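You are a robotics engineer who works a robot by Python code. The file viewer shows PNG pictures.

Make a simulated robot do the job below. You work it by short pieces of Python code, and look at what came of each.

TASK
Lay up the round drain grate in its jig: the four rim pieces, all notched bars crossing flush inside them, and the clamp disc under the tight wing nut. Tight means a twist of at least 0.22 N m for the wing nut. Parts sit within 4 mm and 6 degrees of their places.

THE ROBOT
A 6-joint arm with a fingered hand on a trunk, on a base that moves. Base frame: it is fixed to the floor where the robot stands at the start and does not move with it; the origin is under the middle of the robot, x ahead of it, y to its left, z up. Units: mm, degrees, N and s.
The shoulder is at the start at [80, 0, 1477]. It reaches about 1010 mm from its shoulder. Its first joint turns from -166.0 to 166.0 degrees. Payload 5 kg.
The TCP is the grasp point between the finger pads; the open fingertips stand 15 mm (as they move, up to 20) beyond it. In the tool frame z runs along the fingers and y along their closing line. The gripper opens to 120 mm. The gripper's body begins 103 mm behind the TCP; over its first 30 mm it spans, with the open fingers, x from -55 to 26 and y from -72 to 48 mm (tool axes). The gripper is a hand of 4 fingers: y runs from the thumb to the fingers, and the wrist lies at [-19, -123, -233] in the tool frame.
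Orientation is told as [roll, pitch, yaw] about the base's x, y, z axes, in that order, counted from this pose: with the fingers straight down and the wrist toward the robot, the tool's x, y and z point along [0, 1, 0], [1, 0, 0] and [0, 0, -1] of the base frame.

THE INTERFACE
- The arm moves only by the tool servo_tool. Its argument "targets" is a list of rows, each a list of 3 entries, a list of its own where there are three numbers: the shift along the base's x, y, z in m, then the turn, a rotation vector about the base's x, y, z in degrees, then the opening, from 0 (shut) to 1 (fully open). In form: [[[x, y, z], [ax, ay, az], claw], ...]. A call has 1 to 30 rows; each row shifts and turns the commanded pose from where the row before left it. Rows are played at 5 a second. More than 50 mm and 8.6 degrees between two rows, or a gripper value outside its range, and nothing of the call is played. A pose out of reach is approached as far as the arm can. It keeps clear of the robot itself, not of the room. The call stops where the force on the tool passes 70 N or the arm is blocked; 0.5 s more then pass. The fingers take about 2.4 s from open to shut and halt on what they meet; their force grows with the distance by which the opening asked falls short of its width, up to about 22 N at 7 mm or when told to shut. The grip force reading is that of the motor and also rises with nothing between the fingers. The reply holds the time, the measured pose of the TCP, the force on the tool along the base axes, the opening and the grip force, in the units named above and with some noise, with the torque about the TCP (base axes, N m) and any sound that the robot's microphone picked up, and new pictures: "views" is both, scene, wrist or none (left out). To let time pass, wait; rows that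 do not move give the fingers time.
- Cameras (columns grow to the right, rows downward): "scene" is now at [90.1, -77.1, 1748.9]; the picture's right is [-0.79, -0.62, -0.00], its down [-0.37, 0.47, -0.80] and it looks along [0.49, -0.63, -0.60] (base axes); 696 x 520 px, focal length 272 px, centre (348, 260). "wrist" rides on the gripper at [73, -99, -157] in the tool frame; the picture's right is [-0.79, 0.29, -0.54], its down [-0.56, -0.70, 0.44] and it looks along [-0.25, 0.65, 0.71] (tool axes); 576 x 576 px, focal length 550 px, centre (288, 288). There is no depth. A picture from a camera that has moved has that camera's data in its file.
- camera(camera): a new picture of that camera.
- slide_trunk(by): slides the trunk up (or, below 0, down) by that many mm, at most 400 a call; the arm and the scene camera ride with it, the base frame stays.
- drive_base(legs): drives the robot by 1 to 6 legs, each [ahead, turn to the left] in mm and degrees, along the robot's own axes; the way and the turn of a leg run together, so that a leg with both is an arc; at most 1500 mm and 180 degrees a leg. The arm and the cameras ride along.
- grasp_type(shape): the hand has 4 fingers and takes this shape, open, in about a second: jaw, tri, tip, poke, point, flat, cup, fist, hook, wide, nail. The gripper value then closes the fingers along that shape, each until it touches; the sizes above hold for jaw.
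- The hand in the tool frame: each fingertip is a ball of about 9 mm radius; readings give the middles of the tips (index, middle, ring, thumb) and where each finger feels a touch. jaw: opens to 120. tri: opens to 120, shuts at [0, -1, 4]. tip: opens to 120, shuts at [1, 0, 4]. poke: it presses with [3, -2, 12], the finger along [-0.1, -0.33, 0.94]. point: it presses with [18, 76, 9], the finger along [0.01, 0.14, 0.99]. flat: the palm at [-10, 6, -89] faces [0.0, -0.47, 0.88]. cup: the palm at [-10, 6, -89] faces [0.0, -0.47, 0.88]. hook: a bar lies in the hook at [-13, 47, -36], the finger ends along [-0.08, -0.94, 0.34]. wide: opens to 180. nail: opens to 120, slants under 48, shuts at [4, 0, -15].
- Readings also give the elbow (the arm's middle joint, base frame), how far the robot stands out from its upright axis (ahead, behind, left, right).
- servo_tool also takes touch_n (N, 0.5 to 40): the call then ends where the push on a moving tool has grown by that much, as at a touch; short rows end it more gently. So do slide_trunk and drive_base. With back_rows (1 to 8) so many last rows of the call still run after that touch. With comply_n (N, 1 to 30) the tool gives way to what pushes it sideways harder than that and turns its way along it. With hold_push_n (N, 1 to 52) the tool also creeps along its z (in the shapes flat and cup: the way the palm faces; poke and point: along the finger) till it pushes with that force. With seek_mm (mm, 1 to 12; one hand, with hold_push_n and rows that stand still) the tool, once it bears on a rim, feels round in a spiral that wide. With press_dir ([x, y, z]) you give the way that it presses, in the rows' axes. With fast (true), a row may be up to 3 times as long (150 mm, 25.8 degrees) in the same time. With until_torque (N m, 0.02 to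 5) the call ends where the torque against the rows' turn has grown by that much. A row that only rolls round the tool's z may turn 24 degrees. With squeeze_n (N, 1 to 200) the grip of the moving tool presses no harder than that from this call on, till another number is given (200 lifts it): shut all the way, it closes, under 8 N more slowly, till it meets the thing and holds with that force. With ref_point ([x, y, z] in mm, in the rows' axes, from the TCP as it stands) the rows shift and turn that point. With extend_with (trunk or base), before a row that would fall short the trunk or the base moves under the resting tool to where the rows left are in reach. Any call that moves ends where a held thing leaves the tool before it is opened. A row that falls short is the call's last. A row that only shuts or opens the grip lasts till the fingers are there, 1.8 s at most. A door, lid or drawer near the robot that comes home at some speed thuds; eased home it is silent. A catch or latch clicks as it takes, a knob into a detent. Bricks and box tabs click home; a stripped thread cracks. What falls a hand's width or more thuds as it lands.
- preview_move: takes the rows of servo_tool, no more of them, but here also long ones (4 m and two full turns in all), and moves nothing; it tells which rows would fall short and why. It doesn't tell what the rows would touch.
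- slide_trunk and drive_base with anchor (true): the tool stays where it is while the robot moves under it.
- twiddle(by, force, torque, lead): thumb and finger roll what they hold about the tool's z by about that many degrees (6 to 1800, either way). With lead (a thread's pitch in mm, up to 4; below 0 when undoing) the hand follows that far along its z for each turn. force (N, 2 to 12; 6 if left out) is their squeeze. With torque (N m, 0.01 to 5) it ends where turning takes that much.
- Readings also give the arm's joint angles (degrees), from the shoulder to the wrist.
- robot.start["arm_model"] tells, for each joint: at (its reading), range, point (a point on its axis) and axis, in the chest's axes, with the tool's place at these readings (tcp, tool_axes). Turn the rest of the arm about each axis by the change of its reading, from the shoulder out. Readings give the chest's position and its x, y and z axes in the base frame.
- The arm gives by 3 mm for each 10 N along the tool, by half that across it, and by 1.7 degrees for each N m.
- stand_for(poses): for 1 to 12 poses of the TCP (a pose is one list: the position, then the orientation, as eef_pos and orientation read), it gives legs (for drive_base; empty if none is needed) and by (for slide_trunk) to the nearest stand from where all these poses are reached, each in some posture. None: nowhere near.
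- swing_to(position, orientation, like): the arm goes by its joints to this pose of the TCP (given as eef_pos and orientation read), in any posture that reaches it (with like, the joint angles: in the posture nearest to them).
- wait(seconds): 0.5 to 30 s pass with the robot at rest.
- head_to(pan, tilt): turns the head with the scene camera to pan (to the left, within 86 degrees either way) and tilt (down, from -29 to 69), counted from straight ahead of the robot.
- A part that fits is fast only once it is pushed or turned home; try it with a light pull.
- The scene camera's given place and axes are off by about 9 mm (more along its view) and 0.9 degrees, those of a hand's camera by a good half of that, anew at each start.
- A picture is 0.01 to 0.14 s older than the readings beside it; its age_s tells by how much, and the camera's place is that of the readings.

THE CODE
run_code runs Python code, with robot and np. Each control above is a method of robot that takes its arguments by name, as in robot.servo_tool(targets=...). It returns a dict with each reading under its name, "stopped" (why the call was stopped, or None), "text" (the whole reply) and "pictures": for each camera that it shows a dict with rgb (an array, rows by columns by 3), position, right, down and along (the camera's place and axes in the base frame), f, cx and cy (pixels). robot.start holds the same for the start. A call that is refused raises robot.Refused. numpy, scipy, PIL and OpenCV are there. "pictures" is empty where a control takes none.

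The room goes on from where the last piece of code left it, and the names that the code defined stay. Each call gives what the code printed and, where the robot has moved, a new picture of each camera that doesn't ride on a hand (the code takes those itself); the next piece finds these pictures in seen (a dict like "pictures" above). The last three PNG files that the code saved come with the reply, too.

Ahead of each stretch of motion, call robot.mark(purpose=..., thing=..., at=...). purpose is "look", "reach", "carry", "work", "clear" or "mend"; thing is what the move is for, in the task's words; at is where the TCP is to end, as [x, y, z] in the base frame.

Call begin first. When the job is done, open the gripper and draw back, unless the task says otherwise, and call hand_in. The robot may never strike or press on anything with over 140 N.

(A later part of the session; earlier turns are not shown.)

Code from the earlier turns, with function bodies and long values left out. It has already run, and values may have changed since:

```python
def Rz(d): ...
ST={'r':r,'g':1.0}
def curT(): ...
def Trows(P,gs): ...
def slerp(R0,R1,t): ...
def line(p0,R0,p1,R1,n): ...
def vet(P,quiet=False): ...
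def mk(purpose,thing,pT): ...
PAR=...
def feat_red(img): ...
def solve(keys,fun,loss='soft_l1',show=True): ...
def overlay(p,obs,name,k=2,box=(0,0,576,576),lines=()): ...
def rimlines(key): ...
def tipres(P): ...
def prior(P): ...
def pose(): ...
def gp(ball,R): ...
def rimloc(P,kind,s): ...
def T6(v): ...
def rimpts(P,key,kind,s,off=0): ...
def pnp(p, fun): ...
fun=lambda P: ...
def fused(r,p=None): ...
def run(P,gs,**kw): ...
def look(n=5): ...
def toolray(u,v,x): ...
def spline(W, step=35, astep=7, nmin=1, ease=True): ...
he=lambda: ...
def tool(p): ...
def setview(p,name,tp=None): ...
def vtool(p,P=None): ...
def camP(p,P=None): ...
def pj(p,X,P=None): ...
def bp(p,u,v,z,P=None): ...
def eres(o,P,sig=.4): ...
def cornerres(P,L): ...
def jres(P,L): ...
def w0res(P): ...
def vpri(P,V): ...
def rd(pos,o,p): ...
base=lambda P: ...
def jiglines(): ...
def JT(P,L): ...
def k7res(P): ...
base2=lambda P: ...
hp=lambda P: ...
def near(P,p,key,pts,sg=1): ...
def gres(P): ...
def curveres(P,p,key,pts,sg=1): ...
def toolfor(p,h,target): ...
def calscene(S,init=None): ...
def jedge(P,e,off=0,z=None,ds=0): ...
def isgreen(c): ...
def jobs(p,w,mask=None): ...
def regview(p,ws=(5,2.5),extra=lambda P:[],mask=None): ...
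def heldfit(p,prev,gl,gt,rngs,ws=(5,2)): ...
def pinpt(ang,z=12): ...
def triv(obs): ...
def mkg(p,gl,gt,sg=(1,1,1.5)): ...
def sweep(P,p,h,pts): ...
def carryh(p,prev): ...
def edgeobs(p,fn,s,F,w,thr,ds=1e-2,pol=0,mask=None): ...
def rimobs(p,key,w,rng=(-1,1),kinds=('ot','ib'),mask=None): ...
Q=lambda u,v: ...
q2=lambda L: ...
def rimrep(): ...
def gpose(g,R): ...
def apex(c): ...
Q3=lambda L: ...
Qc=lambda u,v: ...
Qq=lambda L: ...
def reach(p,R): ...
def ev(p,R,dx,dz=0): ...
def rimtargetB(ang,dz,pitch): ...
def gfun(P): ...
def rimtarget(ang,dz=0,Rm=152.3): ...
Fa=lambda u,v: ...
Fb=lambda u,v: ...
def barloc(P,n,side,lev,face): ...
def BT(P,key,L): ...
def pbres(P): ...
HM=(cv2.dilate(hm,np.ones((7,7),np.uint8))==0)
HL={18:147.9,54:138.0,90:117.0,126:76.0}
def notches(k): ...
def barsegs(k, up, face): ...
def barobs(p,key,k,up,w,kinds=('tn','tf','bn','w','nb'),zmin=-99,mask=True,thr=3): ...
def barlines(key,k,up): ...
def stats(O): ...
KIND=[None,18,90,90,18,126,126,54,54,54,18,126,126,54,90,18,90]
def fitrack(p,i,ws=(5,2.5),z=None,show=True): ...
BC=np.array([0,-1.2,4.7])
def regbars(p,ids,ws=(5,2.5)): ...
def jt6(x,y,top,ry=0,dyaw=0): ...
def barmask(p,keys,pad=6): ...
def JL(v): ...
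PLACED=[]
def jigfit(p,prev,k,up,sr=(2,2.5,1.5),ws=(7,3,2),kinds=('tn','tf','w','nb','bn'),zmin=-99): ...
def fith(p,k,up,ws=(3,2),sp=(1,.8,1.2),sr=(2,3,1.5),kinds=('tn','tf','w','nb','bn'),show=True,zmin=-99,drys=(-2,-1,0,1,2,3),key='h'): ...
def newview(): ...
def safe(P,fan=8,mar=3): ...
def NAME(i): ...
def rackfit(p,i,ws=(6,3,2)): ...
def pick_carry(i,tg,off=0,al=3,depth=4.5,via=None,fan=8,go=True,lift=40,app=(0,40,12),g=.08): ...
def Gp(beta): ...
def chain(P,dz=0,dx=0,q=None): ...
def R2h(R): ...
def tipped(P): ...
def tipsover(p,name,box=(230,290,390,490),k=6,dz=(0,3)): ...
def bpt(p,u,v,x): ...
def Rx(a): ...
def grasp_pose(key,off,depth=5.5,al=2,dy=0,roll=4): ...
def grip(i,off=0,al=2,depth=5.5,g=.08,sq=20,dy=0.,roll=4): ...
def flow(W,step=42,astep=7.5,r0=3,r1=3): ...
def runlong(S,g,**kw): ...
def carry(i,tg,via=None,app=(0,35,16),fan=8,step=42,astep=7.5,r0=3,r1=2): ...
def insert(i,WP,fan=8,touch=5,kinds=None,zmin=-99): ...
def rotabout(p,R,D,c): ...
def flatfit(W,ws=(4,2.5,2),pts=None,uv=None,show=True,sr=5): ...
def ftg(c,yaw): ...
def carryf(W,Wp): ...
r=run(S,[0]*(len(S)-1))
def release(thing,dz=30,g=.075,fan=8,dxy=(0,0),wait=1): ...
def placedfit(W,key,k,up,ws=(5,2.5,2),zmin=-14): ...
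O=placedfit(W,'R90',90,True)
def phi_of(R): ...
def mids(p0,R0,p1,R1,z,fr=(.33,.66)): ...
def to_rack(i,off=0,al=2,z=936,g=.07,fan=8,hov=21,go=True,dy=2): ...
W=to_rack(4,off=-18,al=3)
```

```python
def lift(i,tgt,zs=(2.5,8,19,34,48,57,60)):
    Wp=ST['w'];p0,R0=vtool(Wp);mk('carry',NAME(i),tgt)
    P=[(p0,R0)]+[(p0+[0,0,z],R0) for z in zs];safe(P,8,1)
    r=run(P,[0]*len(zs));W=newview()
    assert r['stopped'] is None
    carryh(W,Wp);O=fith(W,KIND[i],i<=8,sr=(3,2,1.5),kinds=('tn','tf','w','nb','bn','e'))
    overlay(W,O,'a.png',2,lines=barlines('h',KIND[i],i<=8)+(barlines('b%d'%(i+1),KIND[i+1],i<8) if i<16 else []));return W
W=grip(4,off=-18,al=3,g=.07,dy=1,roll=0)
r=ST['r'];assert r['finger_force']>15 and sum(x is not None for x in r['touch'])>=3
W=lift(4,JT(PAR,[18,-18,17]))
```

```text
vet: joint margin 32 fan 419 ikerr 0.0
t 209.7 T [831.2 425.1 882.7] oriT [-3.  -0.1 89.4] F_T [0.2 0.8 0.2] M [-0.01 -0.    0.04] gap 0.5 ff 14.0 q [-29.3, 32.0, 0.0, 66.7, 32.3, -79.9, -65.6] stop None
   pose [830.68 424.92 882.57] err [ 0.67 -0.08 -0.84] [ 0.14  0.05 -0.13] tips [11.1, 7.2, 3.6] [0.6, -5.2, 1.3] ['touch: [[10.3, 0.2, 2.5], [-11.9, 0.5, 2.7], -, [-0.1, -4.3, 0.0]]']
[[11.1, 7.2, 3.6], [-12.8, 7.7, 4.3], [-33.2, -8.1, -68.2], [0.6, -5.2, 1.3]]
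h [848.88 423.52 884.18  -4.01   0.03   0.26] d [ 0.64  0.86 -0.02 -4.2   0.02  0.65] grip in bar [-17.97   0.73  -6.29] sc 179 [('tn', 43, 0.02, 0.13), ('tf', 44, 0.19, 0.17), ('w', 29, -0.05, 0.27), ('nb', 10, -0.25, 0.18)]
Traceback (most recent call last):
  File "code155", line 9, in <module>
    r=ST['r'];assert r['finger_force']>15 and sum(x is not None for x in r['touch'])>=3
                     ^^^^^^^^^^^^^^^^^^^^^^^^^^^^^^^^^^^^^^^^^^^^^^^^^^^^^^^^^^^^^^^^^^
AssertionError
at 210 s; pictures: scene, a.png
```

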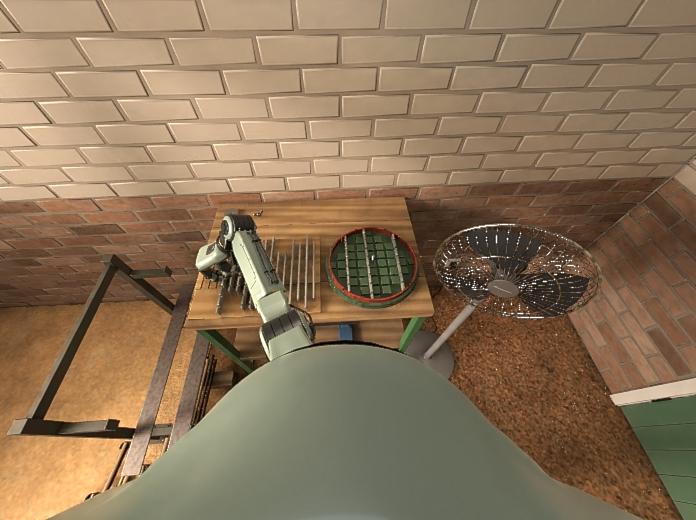

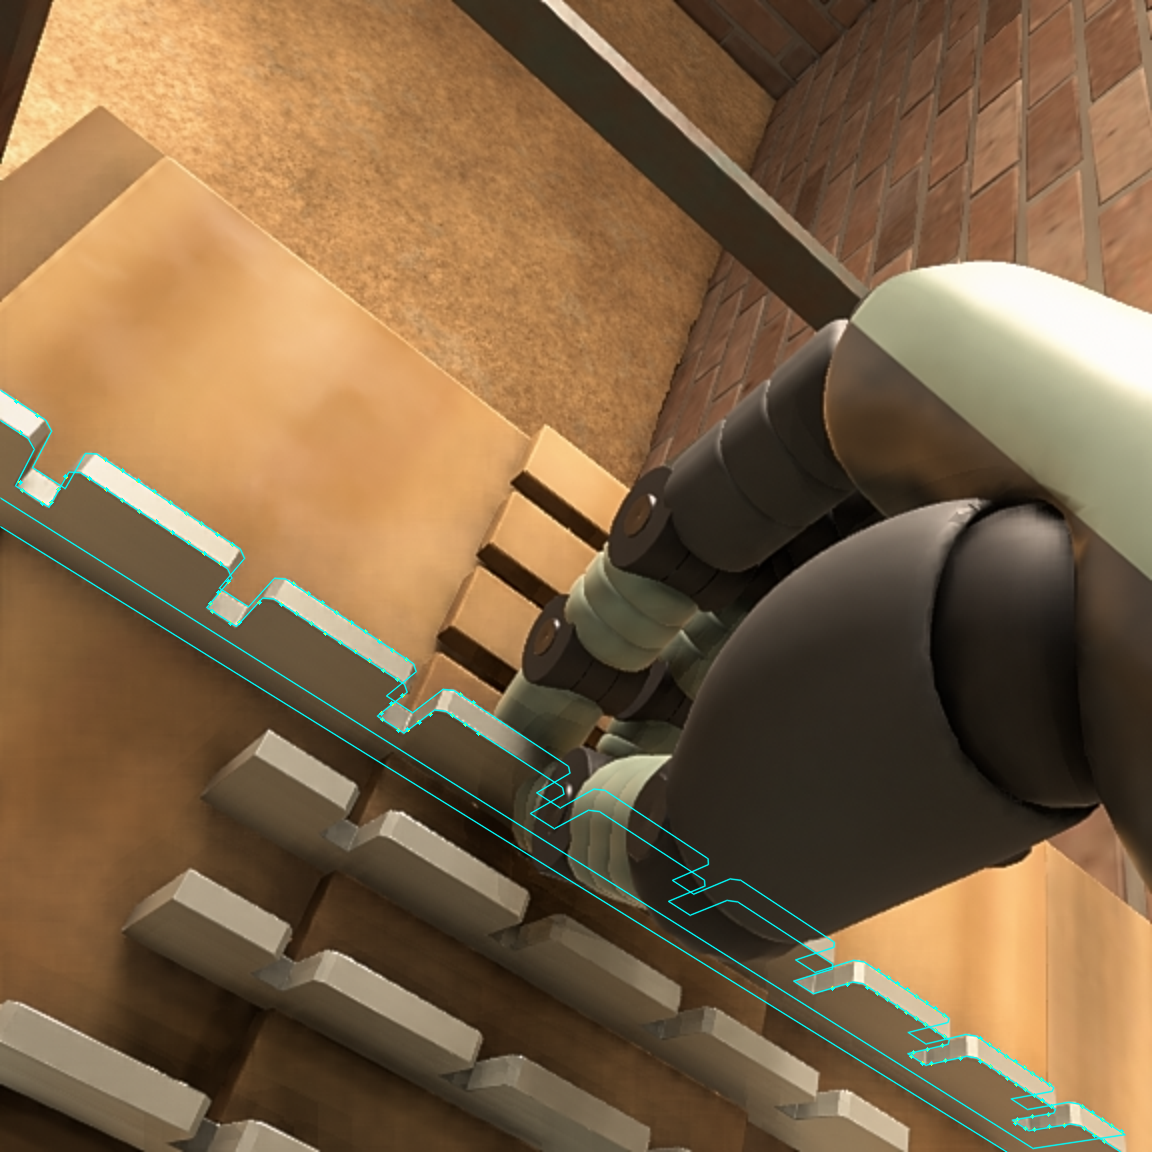

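```python
p0,R0=vtool(ST['w']);d=np.array([-5.8,-.3,.5])
r=run([(p0,R0),(p0,R0),(p0+d*.6,R0),(p0+d,R0),(p0+d,R0),(p0+d,R0)],[.07,.07,.07,.07,0],squeeze_n=20);print(r['fingertips'])
W=newview();O=fith(W,18,True,kinds=('tn','tf','w','nb'),zmin=-14,sr=(2.5,.2,.6),sp=(1,1.5,.6),drys=(0,))
overlay(W,O,'a.png',2,lines=barlines('h',18,True)+barlines('b5',126,True))
```

```text
t 211.9 T [825.3 423.8 882.9] oriT [-3.  -0.1 89.4] F_T [-0.8 -0.8 -0.3] M [-0.04  0.    0.  ] gap 0.3 ff 20.7 q [-29.5, 31.0, 0.0, 68.4, 32.1, -80.4, -65.0] stop None
   pose [824.59 423.76 882.97] err [-0.29 -0.86 -0.09] [-0.03 -0.   -0.04] tips [10.9, 9.0, 5.1] [-0.3, -10.2, 3.1] ['mean force: [-0.36, -0.01, 0.55]', 'touch: [[11.4, 2.0, 4.8], [-12.0, 3.0, 3.9], -, [0.3, -2.9, 3.6]]']
[[10.9, 9.0, 5.1], [-12.3, 8.5, 5.0], [-32.6, -7.7, -67.4], [-0.3, -10.2, 3.1]]
h [847.74 424.22 884.2   -5.96   0.03  -0.51] d [-1.14  0.7   0.02 -1.95  0.   -0.77] grip in bar [-22.9   -1.23  -6.1 ] sc 186 [('tn', 42, -0.01, 0.15), ('tf', 45, 0.14, 0.17), ('w', 31, -0.07, 0.24), ('nb', 11, -0.11, 0.17)]
at 212 s; pictures: scene, a.png
```

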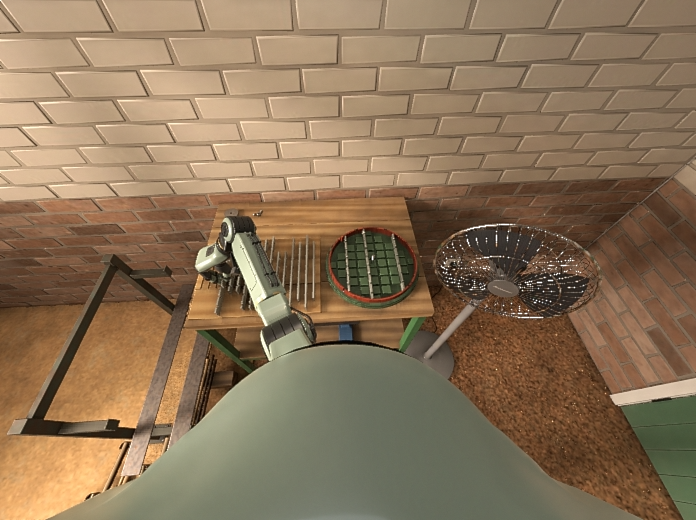

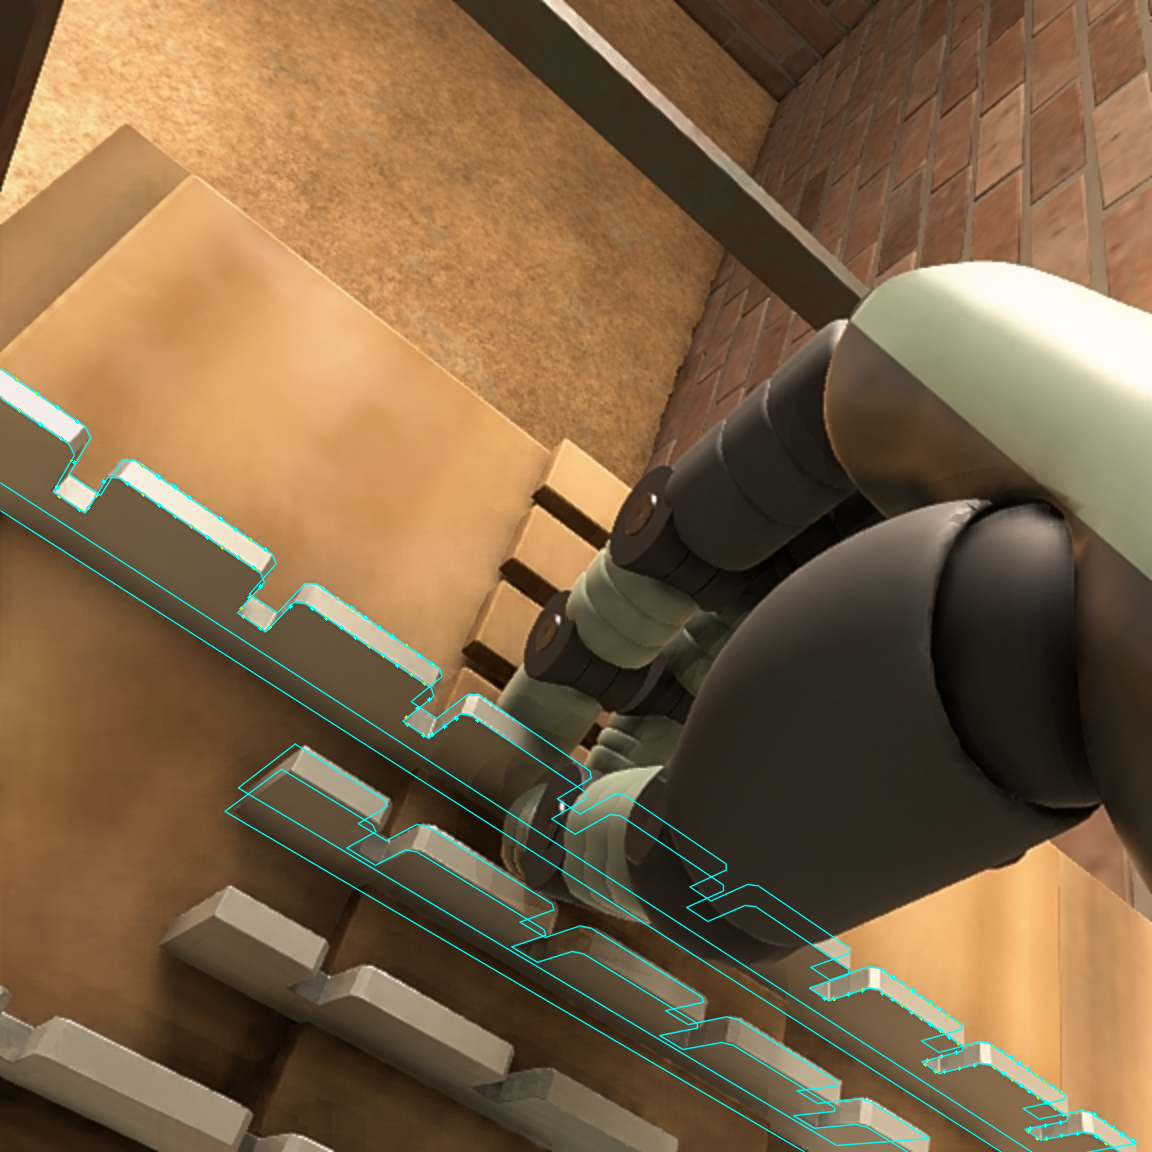

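```python
W=lift(4,JT(PAR,[23,-18,17]));print(ST['r']['fingertips'])
```

```text
vet: joint margin 27 fan 419 ikerr 0.0
t 213.6 T [824.6 423.1 943.8] oriT [-2.9 -0.1 89.5] F_T [-0.8  0.7 -2. ] M [ 0.    0.06 -0.01] gap 0.0 ff 20.2 q [-29.5, 32.4, 0.0, 76.3, 31.7, -88.3, -60.1] stop None
   pose [824.33 423.89 943.67] err [-0.26  0.13  0.69] [0.02 0.07 0.08] tips [10.9, 8.3, 3.9] [-0.3, -10.0, 3.1] ['touch: [[11.3, 2.4, 4.0], [-12.4, 2.9, 4.1], -, [0.1, -3.6, 4.0]]']
h [847.85 424.64 943.67  -4.81   3.07   0.28] d [ 0.38  0.26 -1.2   1.13  2.97  0.7 ] grip in bar [-23.02  -1.38  -6.07] sc 244 [('tn', 42, 0.0, 0.19), ('tf', 45, 0.1, 0.21), ('w', 33, -0.01, 0.33), ('nb', 11, -0.21, 0.08), ('bn', 62, 0.11, 0.04)]
[[10.9, 8.3, 3.9], [-12.3, 8.5, 5.0], [-33.0, -4.2, -78.1], [-0.3, -10.0, 3.1]]
at 214 s; pictures: scene, a.png
```

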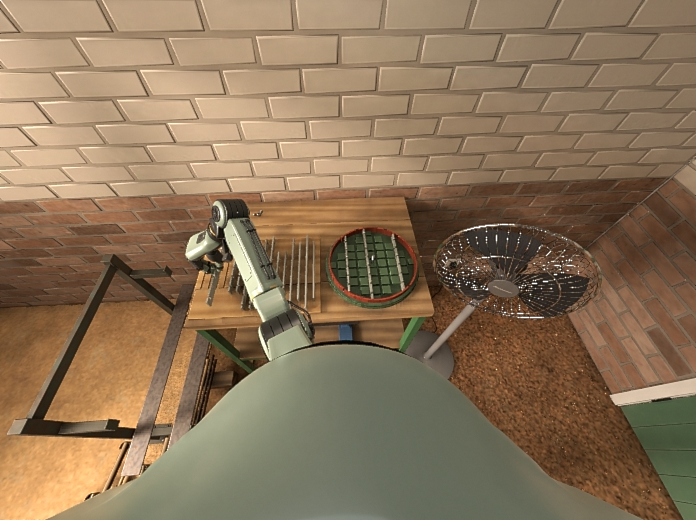

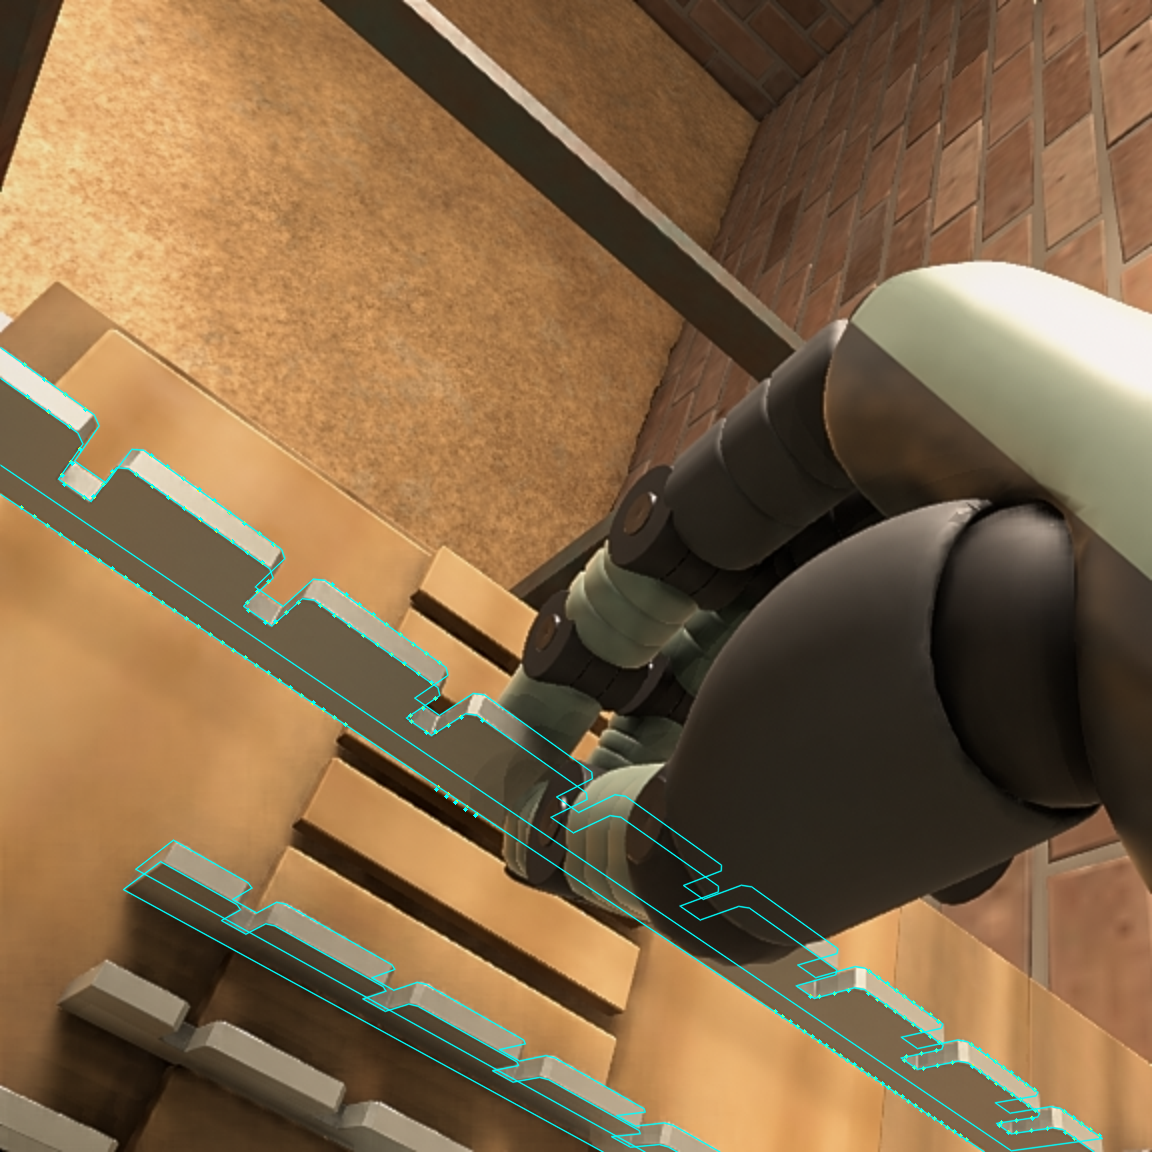

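```python
def carry2(i,tg,z=966,fr=(.12,.4,.68,.93),fan=8,step=42,astep=8,r0=3,r1=2,go=True,drys=(-2,-1,0,1,2,3),zl=None,mar=2):
    Wg=ST['w'];pc,Rg=vtool(Wg);pt,Rt=toolfor(Wg,PAR['h'],tg)
    M=mids(pc,Rg,pt,Rt,z,fr);M[0][0][2]=(pc[2]+z)/2
    if zl is not None: M[-1][0][2]=zl
    S=flow([(pc,Rg)]+M+[(pt,Rt)],step,astep,r0,r1)
    safe(S,fan,mar);print(len(S))
    if not go: return S
    r=runlong(S,0)
    W=newview()
    if r['stopped'] is None:
        h=PAR['h'].copy();carryh(W,Wg)
        regview(W,mask=barmask(W,[('h',KIND[i])]+PLACED,pad=10)&(HM>0))
        PAR['h']=h;carryh(W,Wg)
        O=fith(W,KIND[i],i<=8,sr=(2,4,1.5),kinds=('tn','tf','w','nb','bn','e'),drys=drys);print('in jig',JL(PAR['h']))
        overlay(W,O+W['jo'],'a.png',2,lines=barlines('h',KIND[i],i<=8))
    else: overlay(W,[],'a.png',2)
    return W
W=carry2(4,jt6(1,-18,936,ry=-2,dyaw=-180),z=968,drys=(0,1,2,3,4,5,6,7,8))
```

```text
vet: joint margin 8 fan 125 ikerr 0.0
27
t 219.3 T [ 886.3 -103.5  933.6] oriT [ -8.   -4.9 -91.3] F_T [ 0.2  0.7 -3. ] M [-0.02 -0.11  0.  ] gap 0.0 ff 19.9 q [-3.0, 33.9, 0.0, 69.9, -44.1, -106.6, 75.7] stop None
   pose [ 885.66 -103.56  933.69] err [ 0.1  -0.23 -0.17] [ 0.05  0.11 -0.36] tips [10.9, 8.3, 3.9] [-0.3, -10.0, 3.1] ['touch: [[11.3, 1.4, 4.0], [-11.7, 2.9, 4.4], -, [0.5, -3.0, 3.8]]']
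reg [-0.54 -0.3  -0.72 -0.01  0.03  0.05] [(68, -0.04, 0.21), (65, -0.19, 0.96)]
h [ 861.47 -104.23  934.29   -0.09    0.15  179.92] d [-0.22 -0.08 -0.87 -0.04  2.29  0.61] grip in bar [-22.99  -1.2   -6.12] sc 264 [('tn', 43, 0.13, 0.09), ('tf', 45, -0.33, 0.12), ('w', 32, -0.03, 0.23), ('nb', 10, -0.03, 0.1), ('bn', 71, 0.06, 0.06)]
in jig [  0.34 -18.49 934.29  -0.09   0.15 180.3 ]
at 219 s; pictures: scene, a.png
```

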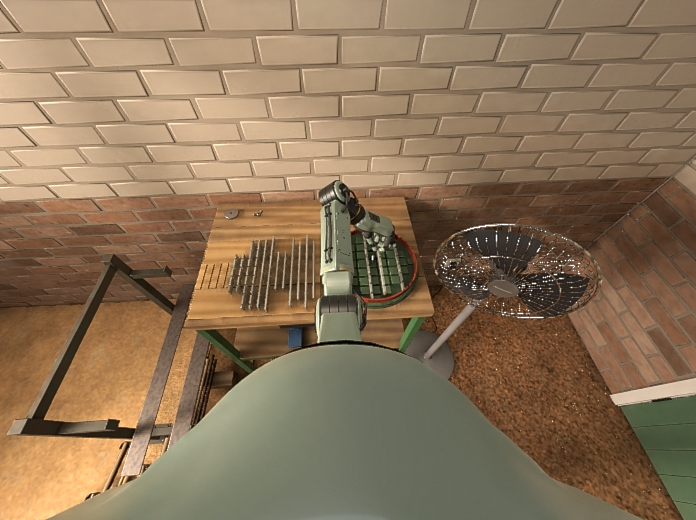

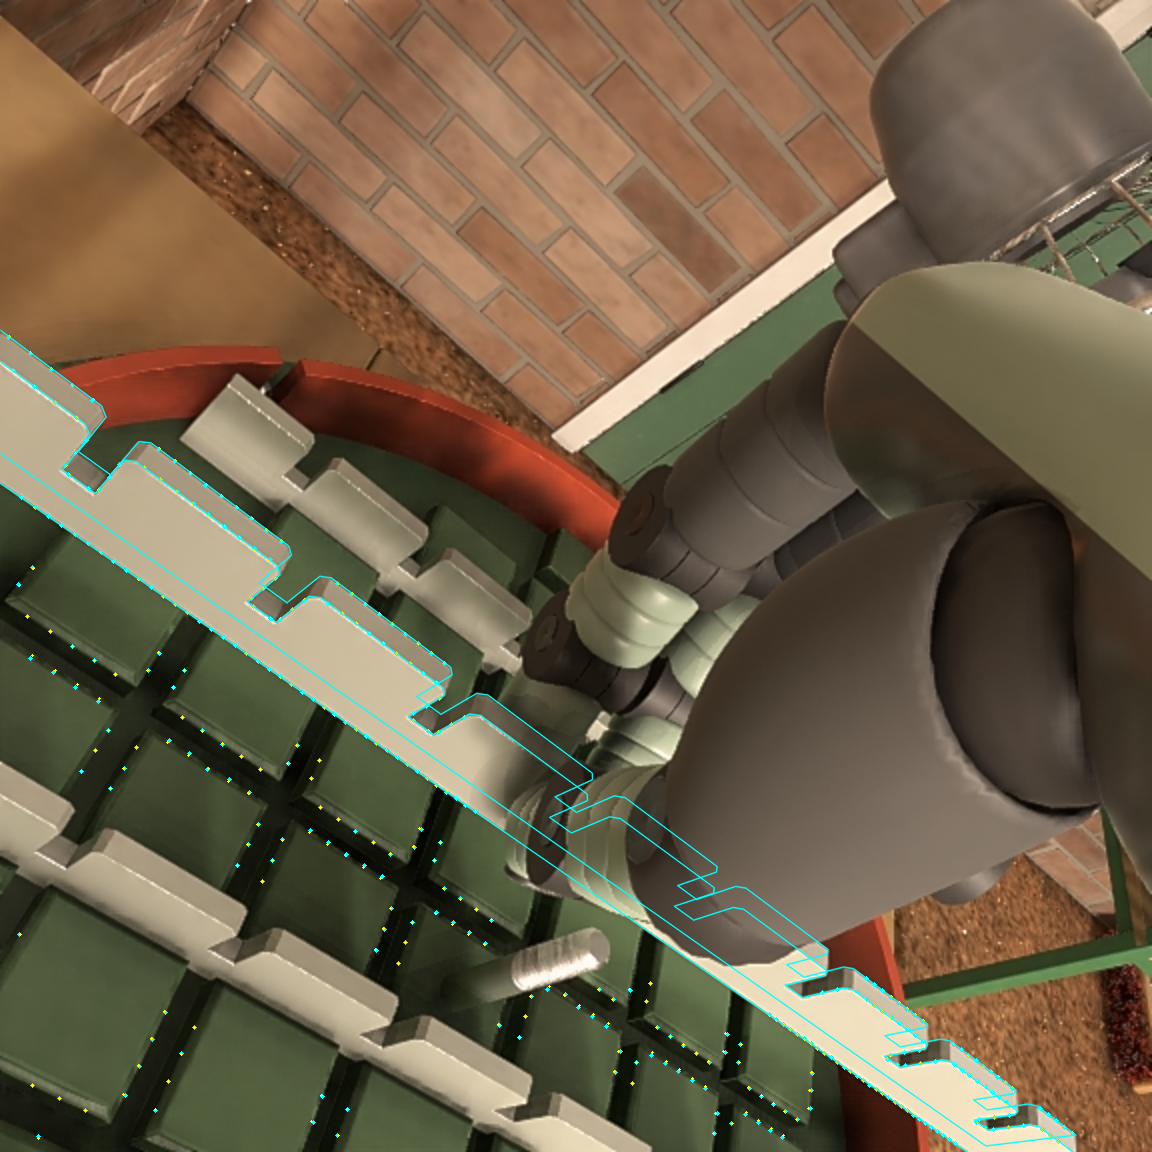

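```python
W=insert(4,[jt6(x,-18,z,ry,180) for x,z,ry in[(1,927,1),(1,917.5,2),(-1.3,911.2,1.3),(-1.1,907.5,.9),(-.4,897,-.3),(0,892,-.6),(0,888,-.7)]],touch=4)
```

```text
vet: joint margin 8 fan 124 ikerr 0.0
t 222.0 T [ 886.3 -103.1  888.4] oriT [ -8.7  -4.8 -91. ] F_T [-0.3  0.6 -1.8] M [-0.04 -0.09  0.05] gap 0.4 ff 20.4 q [-3.0, 34.1, 0.0, 62.2, -42.8, -101.6, 80.6] stop stopped in row 7: the force on the tool changed by as much as was asked; the commanded pose now lies on the row's line, as far along as the tool got
   pose [ 886.1  -103.12  888.54] err [1.34 0.38 2.21] [ 0.17 -0.25  0.25] tips [10.6, 8.1, 3.8] [-0.4, -8.6, 2.7] ['touch: [[9.9, 2.0, 4.2], [-13.9, 3.2, 4.3], -, [-0.5, -2.7, 3.8]]', "stopped in row 7: the force on the tool changed by as much as was asked; the commanded pose now lies on the row's line, as far along as the tool got"]
reg [ 0.18 -0.14  0.22  0.04  0.01 -0.  ] [(38, -0.03, 0.47), (42, -0.49, 0.56)]
h [ 862.14 -103.46  890.67   -0.17   -0.4   179.63] d [-0.5   0.15  0.34  0.04  0.06 -0.24] grip in bar [-23.49  -1.16  -6.48] sc 187 [('tn', 41, 0.07, 0.09), ('tf', 46, -0.34, 0.13), ('w', 33, 0.01, 0.21), ('nb', 9, 0.15, 0.1)]
in jig [  1.01 -17.72 890.67  -0.17  -0.4  180.01]
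at 222 s; pictures: scene, a.png
```

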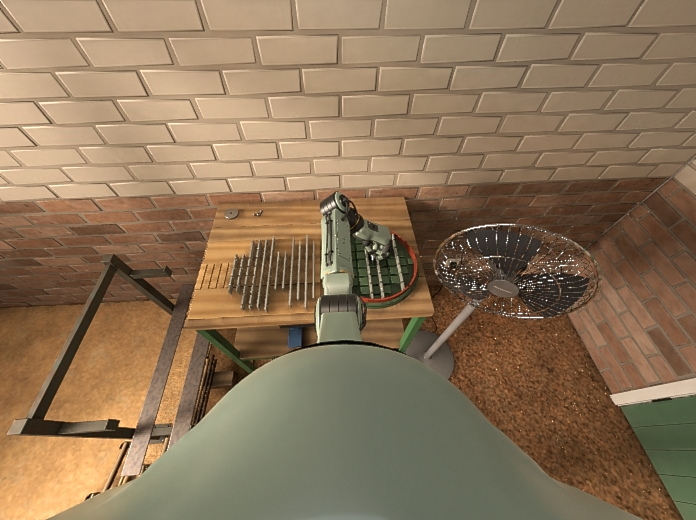

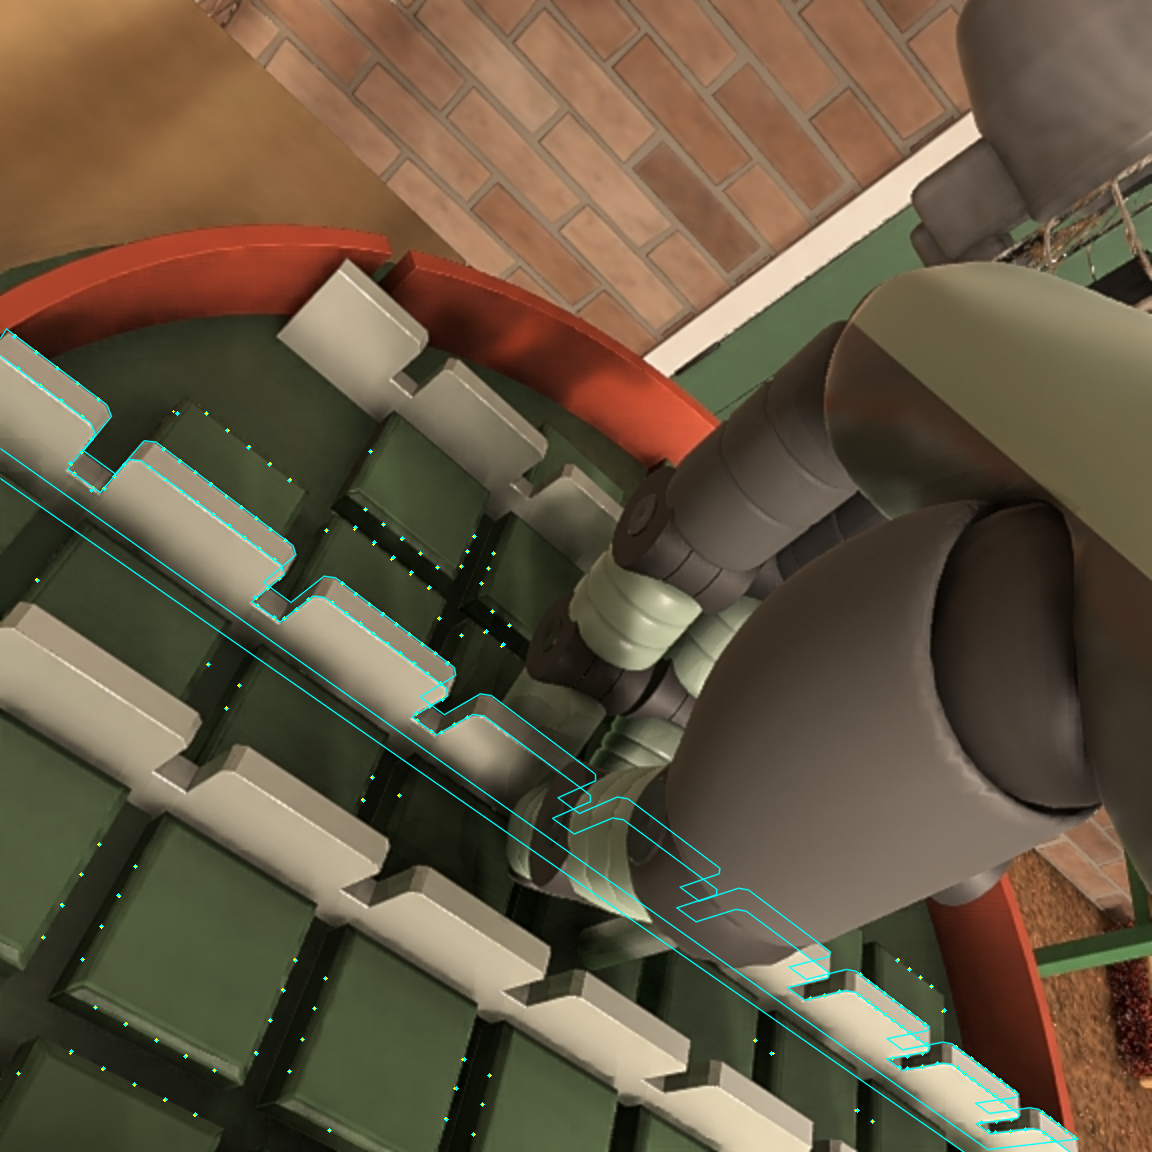

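```python
def release(thing,dz=32,g=.07,fan=8,dxy=(0,0),nudge=None,shift=(0,0,0)):
    p0,R0=vtool(ST['w']);P=[(p0,R0)];gs=[]
    if nudge is not None: p0=p0+nudge;P+=[(p0,R0)];gs+=[0]
    p0=p0+shift
    P+=[(p0,R0)]*(1 if not np.any(shift) else 2)+[(p0+[0,0,8],R0),(p0+[dxy[0]*.3,dxy[1]*.3,dz*.75],R0),(p0+[dxy[0],dxy[1],dz],R0)];gs+=[g]*(len(P)-1-len(gs))
    safe(P,fan,1);mk('clear',thing,P[-1][0]);return run(P,gs)
def verify(key,k,up,pose,name='b.png'):
    PAR[key]=pose;PLACED.append((key,k))
    W=newview();regview(W,mask=barmask(W,PLACED)&(HM>0));O=placedfit(W,key,k,up)
    overlay(W,O,name,2,lines=barlines(key,k,up));return W
release(NAME(4),dz=42,nudge=np.array([-.9,0,0]),dxy=(3,0))
W=verify('R18',18,True,jt6(.3,-18,888.7))
assert abs(PAR['R18'][2]-888.7)<1.2 and abs(PAR['R18'][4])<.5
W=to_rack(5)
```

```text
vet: joint margin 9 fan 126 ikerr 0.0
t 224.2 T [ 886.6 -103.4  931. ] oriT [ -8.9  -4.7 -91.2] F_T [ 0.3  0.2 -0.3] M [-0.01 -0.    0.01] gap 8.2 ff 0.1 q [-3.0, 34.6, 0.0, 68.2, -44.0, -106.5, 75.9] stop None
   pose [ 886.48 -103.56  930.74] err [-1.89 -0.31 -0.02] [ 0.03  0.16 -0.04] tips [11.6, 12.6, 5.0] [-0.2, -14.8, 3.2] []
reg [ 0.23  0.21 -0.39  0.01 -0.03 -0.01] [(45, -0.0, 0.37), (52, -0.32, 0.58)]
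R18 [ -0.1  -19.03 888.12   2.93  -0.12   0.12] [('tn', 50, -0.1, 0.09), ('tf', 48, 0.0, 0.13), ('w', 37, -0.03, 0.37), ('nb', 11, 0.25, 0.12)]
vet: joint margin 8 fan 125 ikerr 0.0
25
t 229.5 T [848.5 400.  903.9] oriT [-2.3 -0.2 89.6] F_T [-0.3 -0.5  0.3] M [-0.07  0.    0.04] gap 8.2 ff 0.1 q [-26.3, 34.0, 0.0, 66.8, 33.3, -83.8, -66.7] stop None
   pose [848.62 400.39 904.34] err [ 0.5   0.88 -0.17] [ 0.23 -0.24 -0.06] tips [11.6, 12.6, 5.0] [-0.2, -14.8, 3.2] []
b5 [848.35 396.65 884.28  -0.26   0.    -0.36] d [ 0.08  0.35 -0.02 -0.37 -0.   -0.02] sc 70 [('tn', 17, 0.07, 0.32), ('tf', 15, 0.14, 0.41), ('w', 12, -0.09, 0.3), ('nb', 4, -0.16, 0.11)]
at 229 s; pictures: scene, b.png, a.png
```

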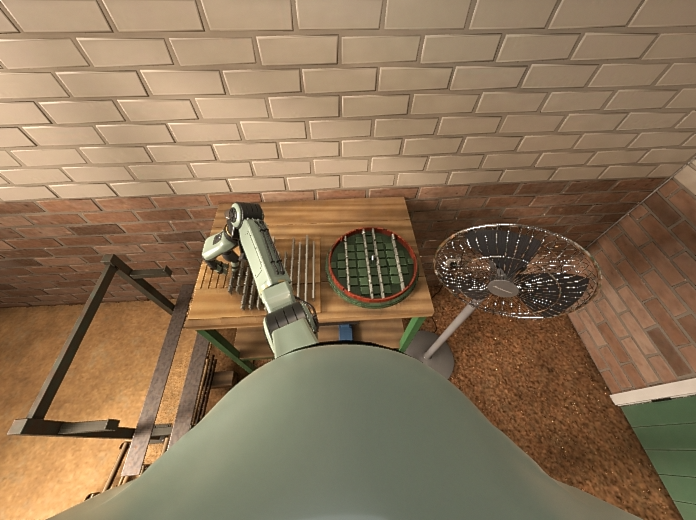

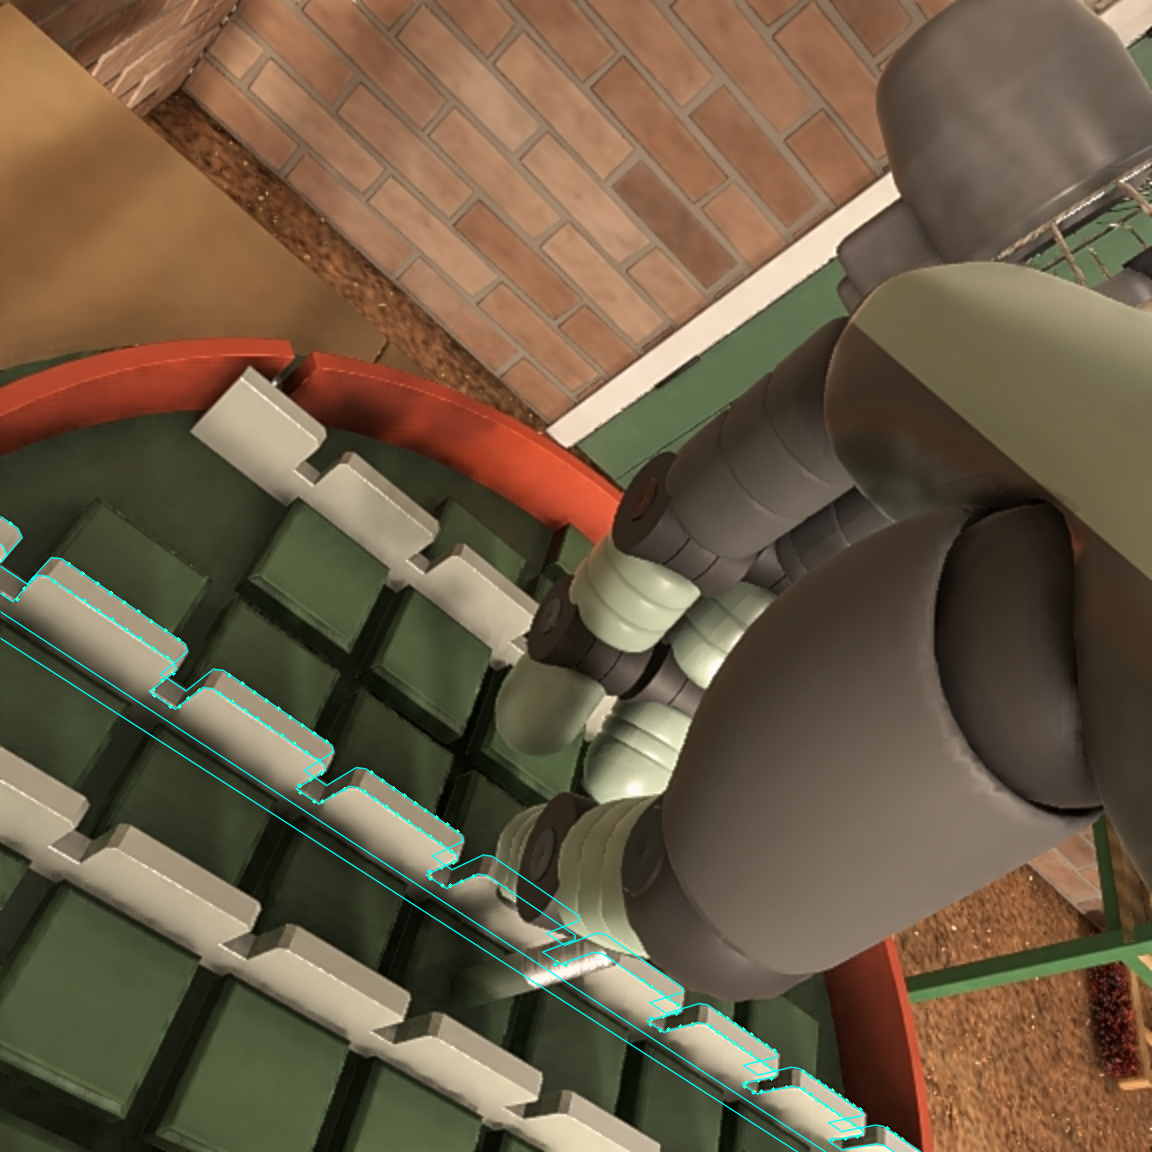

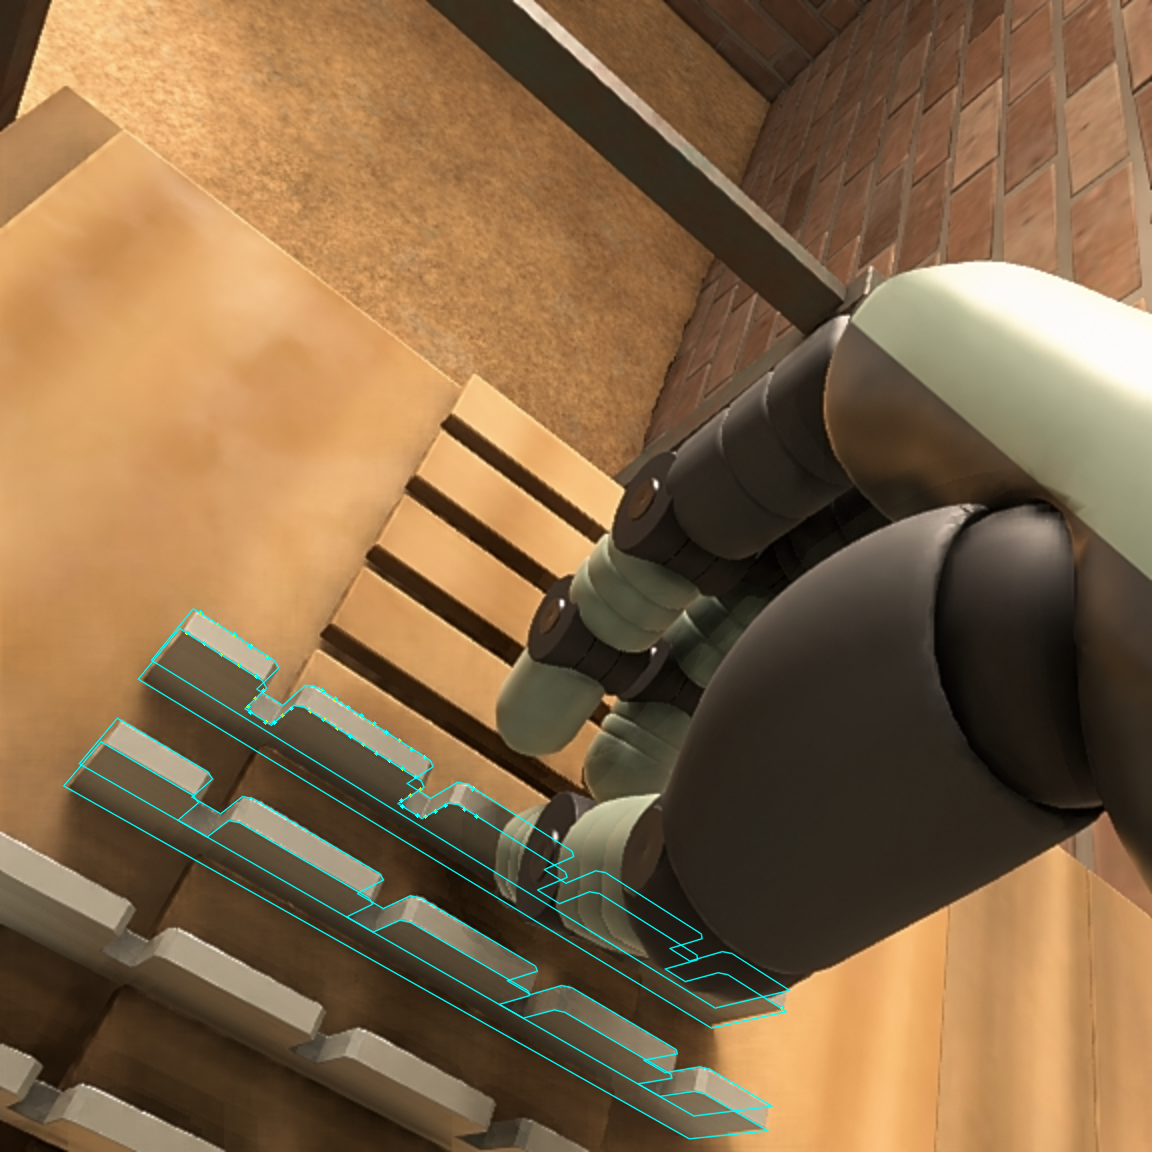

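```python
def gripok():
    r=ST['r'];f=np.array(r['fingertips']);ok=r['finger_force']>17 and sum(x is not None for x in r['touch'])>=3 and f[3,1]<-8 and min(f[0,1],f[1,1])>6
    assert ok,(r['finger_force'],r['touch'],f)
W=grip(5,off=-.4,al=2,g=.07,dy=1.6,roll=0);gripok()
W=lift(5,JT(PAR,[0,126,17]));print(ST['r']['fingertips'])
```

```text
vet: joint margin 31 fan 404 ikerr 0.0
t 231.3 T [847.6 399.9 882.9] oriT [-1.6  0.1 89.6] F_T [ 0.9 -0.4 -0.4] M [-0.06 -0.03  0.01] gap 2.6 ff 20.5 q [-26.3, 34.1, 0.0, 63.1, 33.3, -81.4, -68.3] stop None
   pose [847.84 399.6  882.46] err [ 0.04  0.17 -1.02] [-0.2   0.41 -0.05] tips [10.9, 7.9, 3.8] [-0.2, -11.6, 2.6] ['touch: [[10.9, 1.0, 3.8], [-11.4, 1.5, 4.1], -, [0.0, -4.0, 2.4]]']
[[10.9, 7.9, 3.8], [-11.5, 7.8, 3.7], [-33.4, -9.1, -69.0], [-0.2, -11.6, 2.6]]
h [847.98 398.83 884.37  -4.02   0.02  -0.33] d [-0.37  2.18  0.08 -3.75  0.01  0.03] grip in bar [-0.01  0.02 -6.62] sc 56 [('tn', 15, 0.14, 0.16), ('tf', 13, 0.02, 0.31), ('w', 9, -0.13, 0.1), ('nb', 4, -0.26, 0.07)]
vet: joint margin 26 fan 404 ikerr 0.0
t 233.1 T [848.8 399.5 943.9] oriT [-1.7  0.2 89.6] F_T [ 0.1  0.2 -2.2] M [ 0.04 -0.01 -0.02] gap 1.4 ff 20.3 q [-26.2, 35.1, 0.0, 71.7, 32.9, -89.3, -63.1] stop None
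   pose [848.97 399.24 943.95] err [ 1.13 -0.36  1.49] [ 0.03 -0.13 -0.05] tips [12.0, 6.8, 4.9] [-0.2, -11.6, 2.6] ['touch: [[11.0, 1.7, 4.1], [-12.3, 1.6, 3.7], -, [-0.7, -4.5, 2.7]]']
h [849.91 399.93 943.63  -5.5   -0.15  -0.14] d [ 0.81  1.46 -2.23 -1.51 -0.04  0.25] grip in bar [-0.82 -1.48 -4.53] sc 104 [('tn', 15, 0.05, 0.16), ('tf', 13, 0.25, 0.41), ('w', 9, -0.39, 0.48), ('nb', 4, -0.43, 0.51), ('bn', 27, -0.05, 0.11), ('e', 13, 0.14, 0.23)]
[[12.0, 6.8, 4.9], [-11.5, 7.8, 3.7], [-32.8, -6.3, -77.9], [-0.2, -11.6, 2.6]]
at 233 s; pictures: scene, a.png
```

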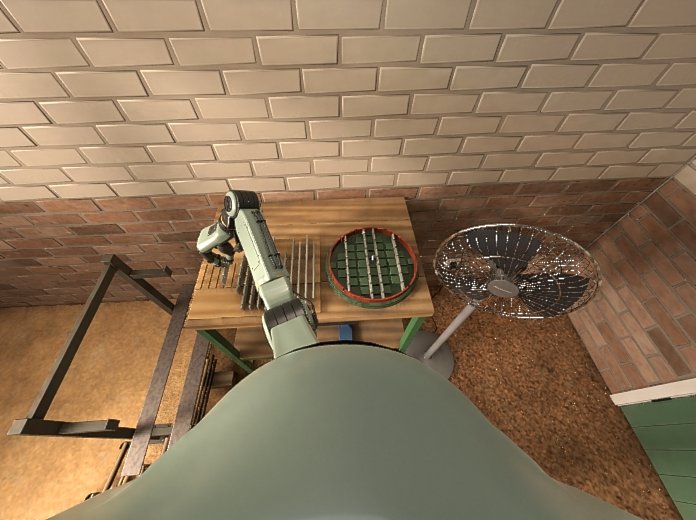

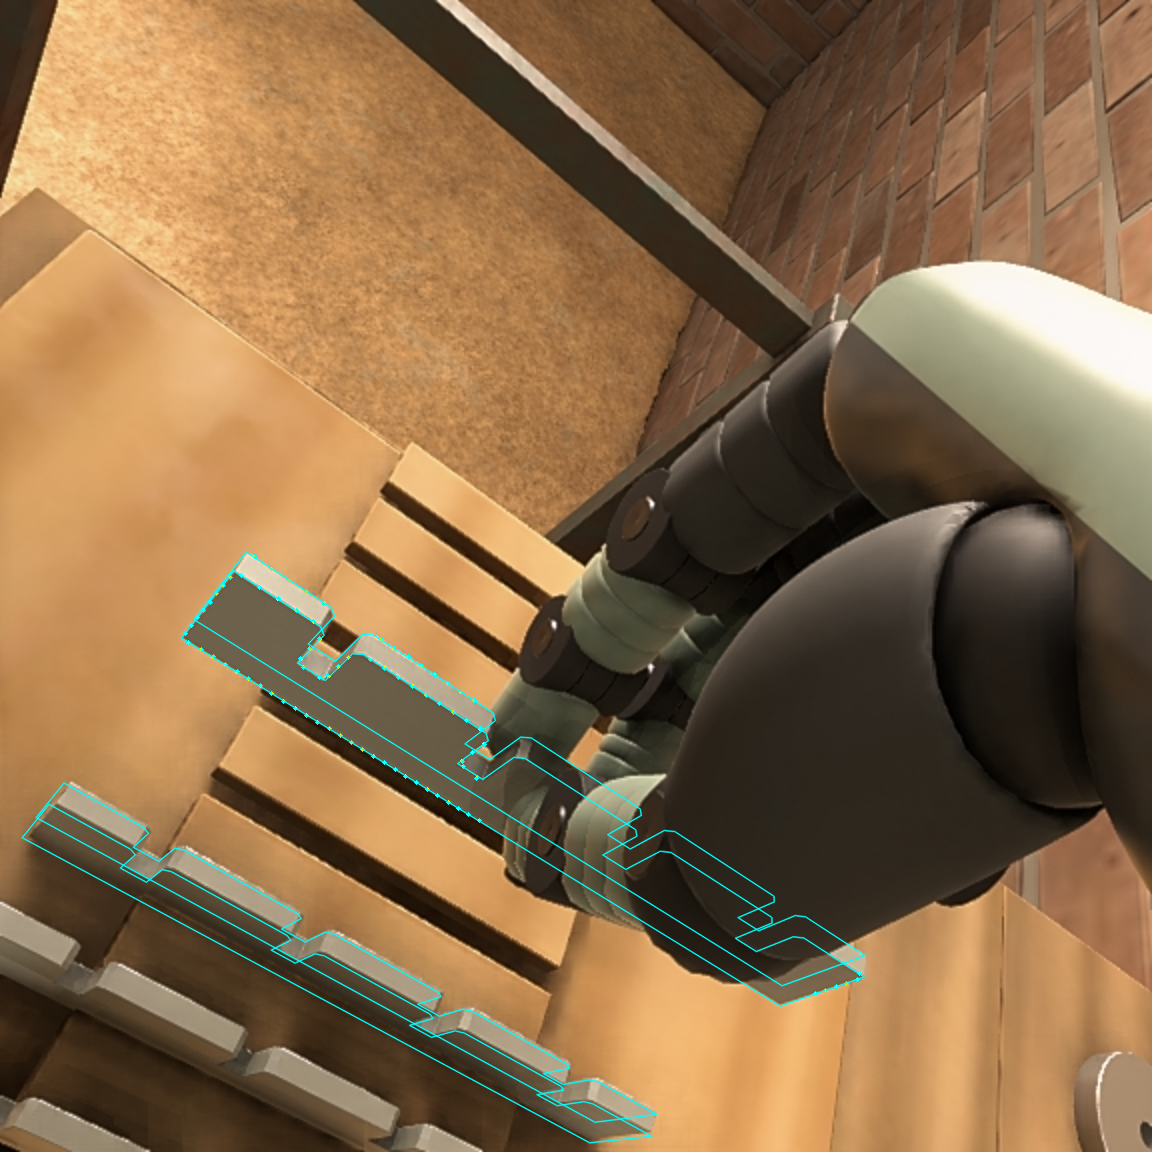

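```python
def refit_len(W,k,up,gy):
    t,R=vtool(W);g=t+R@BC;res=[]
    h=PAR['h'].copy();H0=HL[k]
    for L in H0+np.array([-1.5,-1,-.5,0,.5]):
        HL[k]=L;PAR['h']=h.copy()
        for w in(3,2):
            O=barobs(W,'h',k,up,w,('tn','tf','w','nb','bn','e'))
            r=solve(['h'],lambda P:[eres(o,P) for o in O]+[[((T6(P['h'])[0].T@(g-P['h'][:3]))[1]-gy)/.4]],show=False)
        Rh,th_=T6(PAR['h']);print(L,round(r.cost,1),Rh.T@(g-th_),PAR['h'][3:]);res.append((r.cost,L,PAR['h'].copy()))
    c,HL[k],PAR['h']=min(res,key=lambda x:x[0]);print(HL)
refit_len(W,126,True,0)
```

```text
74.5 3.6 [-0.28  0.01 -6.51] [-5.   -0.23 -0.18]
75.0 6.6 [ 0.15  0.66 -7.39] [-4.62  0.58  0.37]
75.5 4.2 [-0.33 -0.33 -6.06] [-5.03  0.23  0.13]
76.0 11.8 [-0.82 -1.46 -4.54] [-5.5  -0.13 -0.13]
76.5 22.1 [-1.3  -2.56 -3.13] [-5.93 -0.44 -0.35]
{18: 147.9, 54: 138.0, 90: 117.0, 126: np.float64(74.5)}
at 233 s; pictures: none, as the robot has not moved
```

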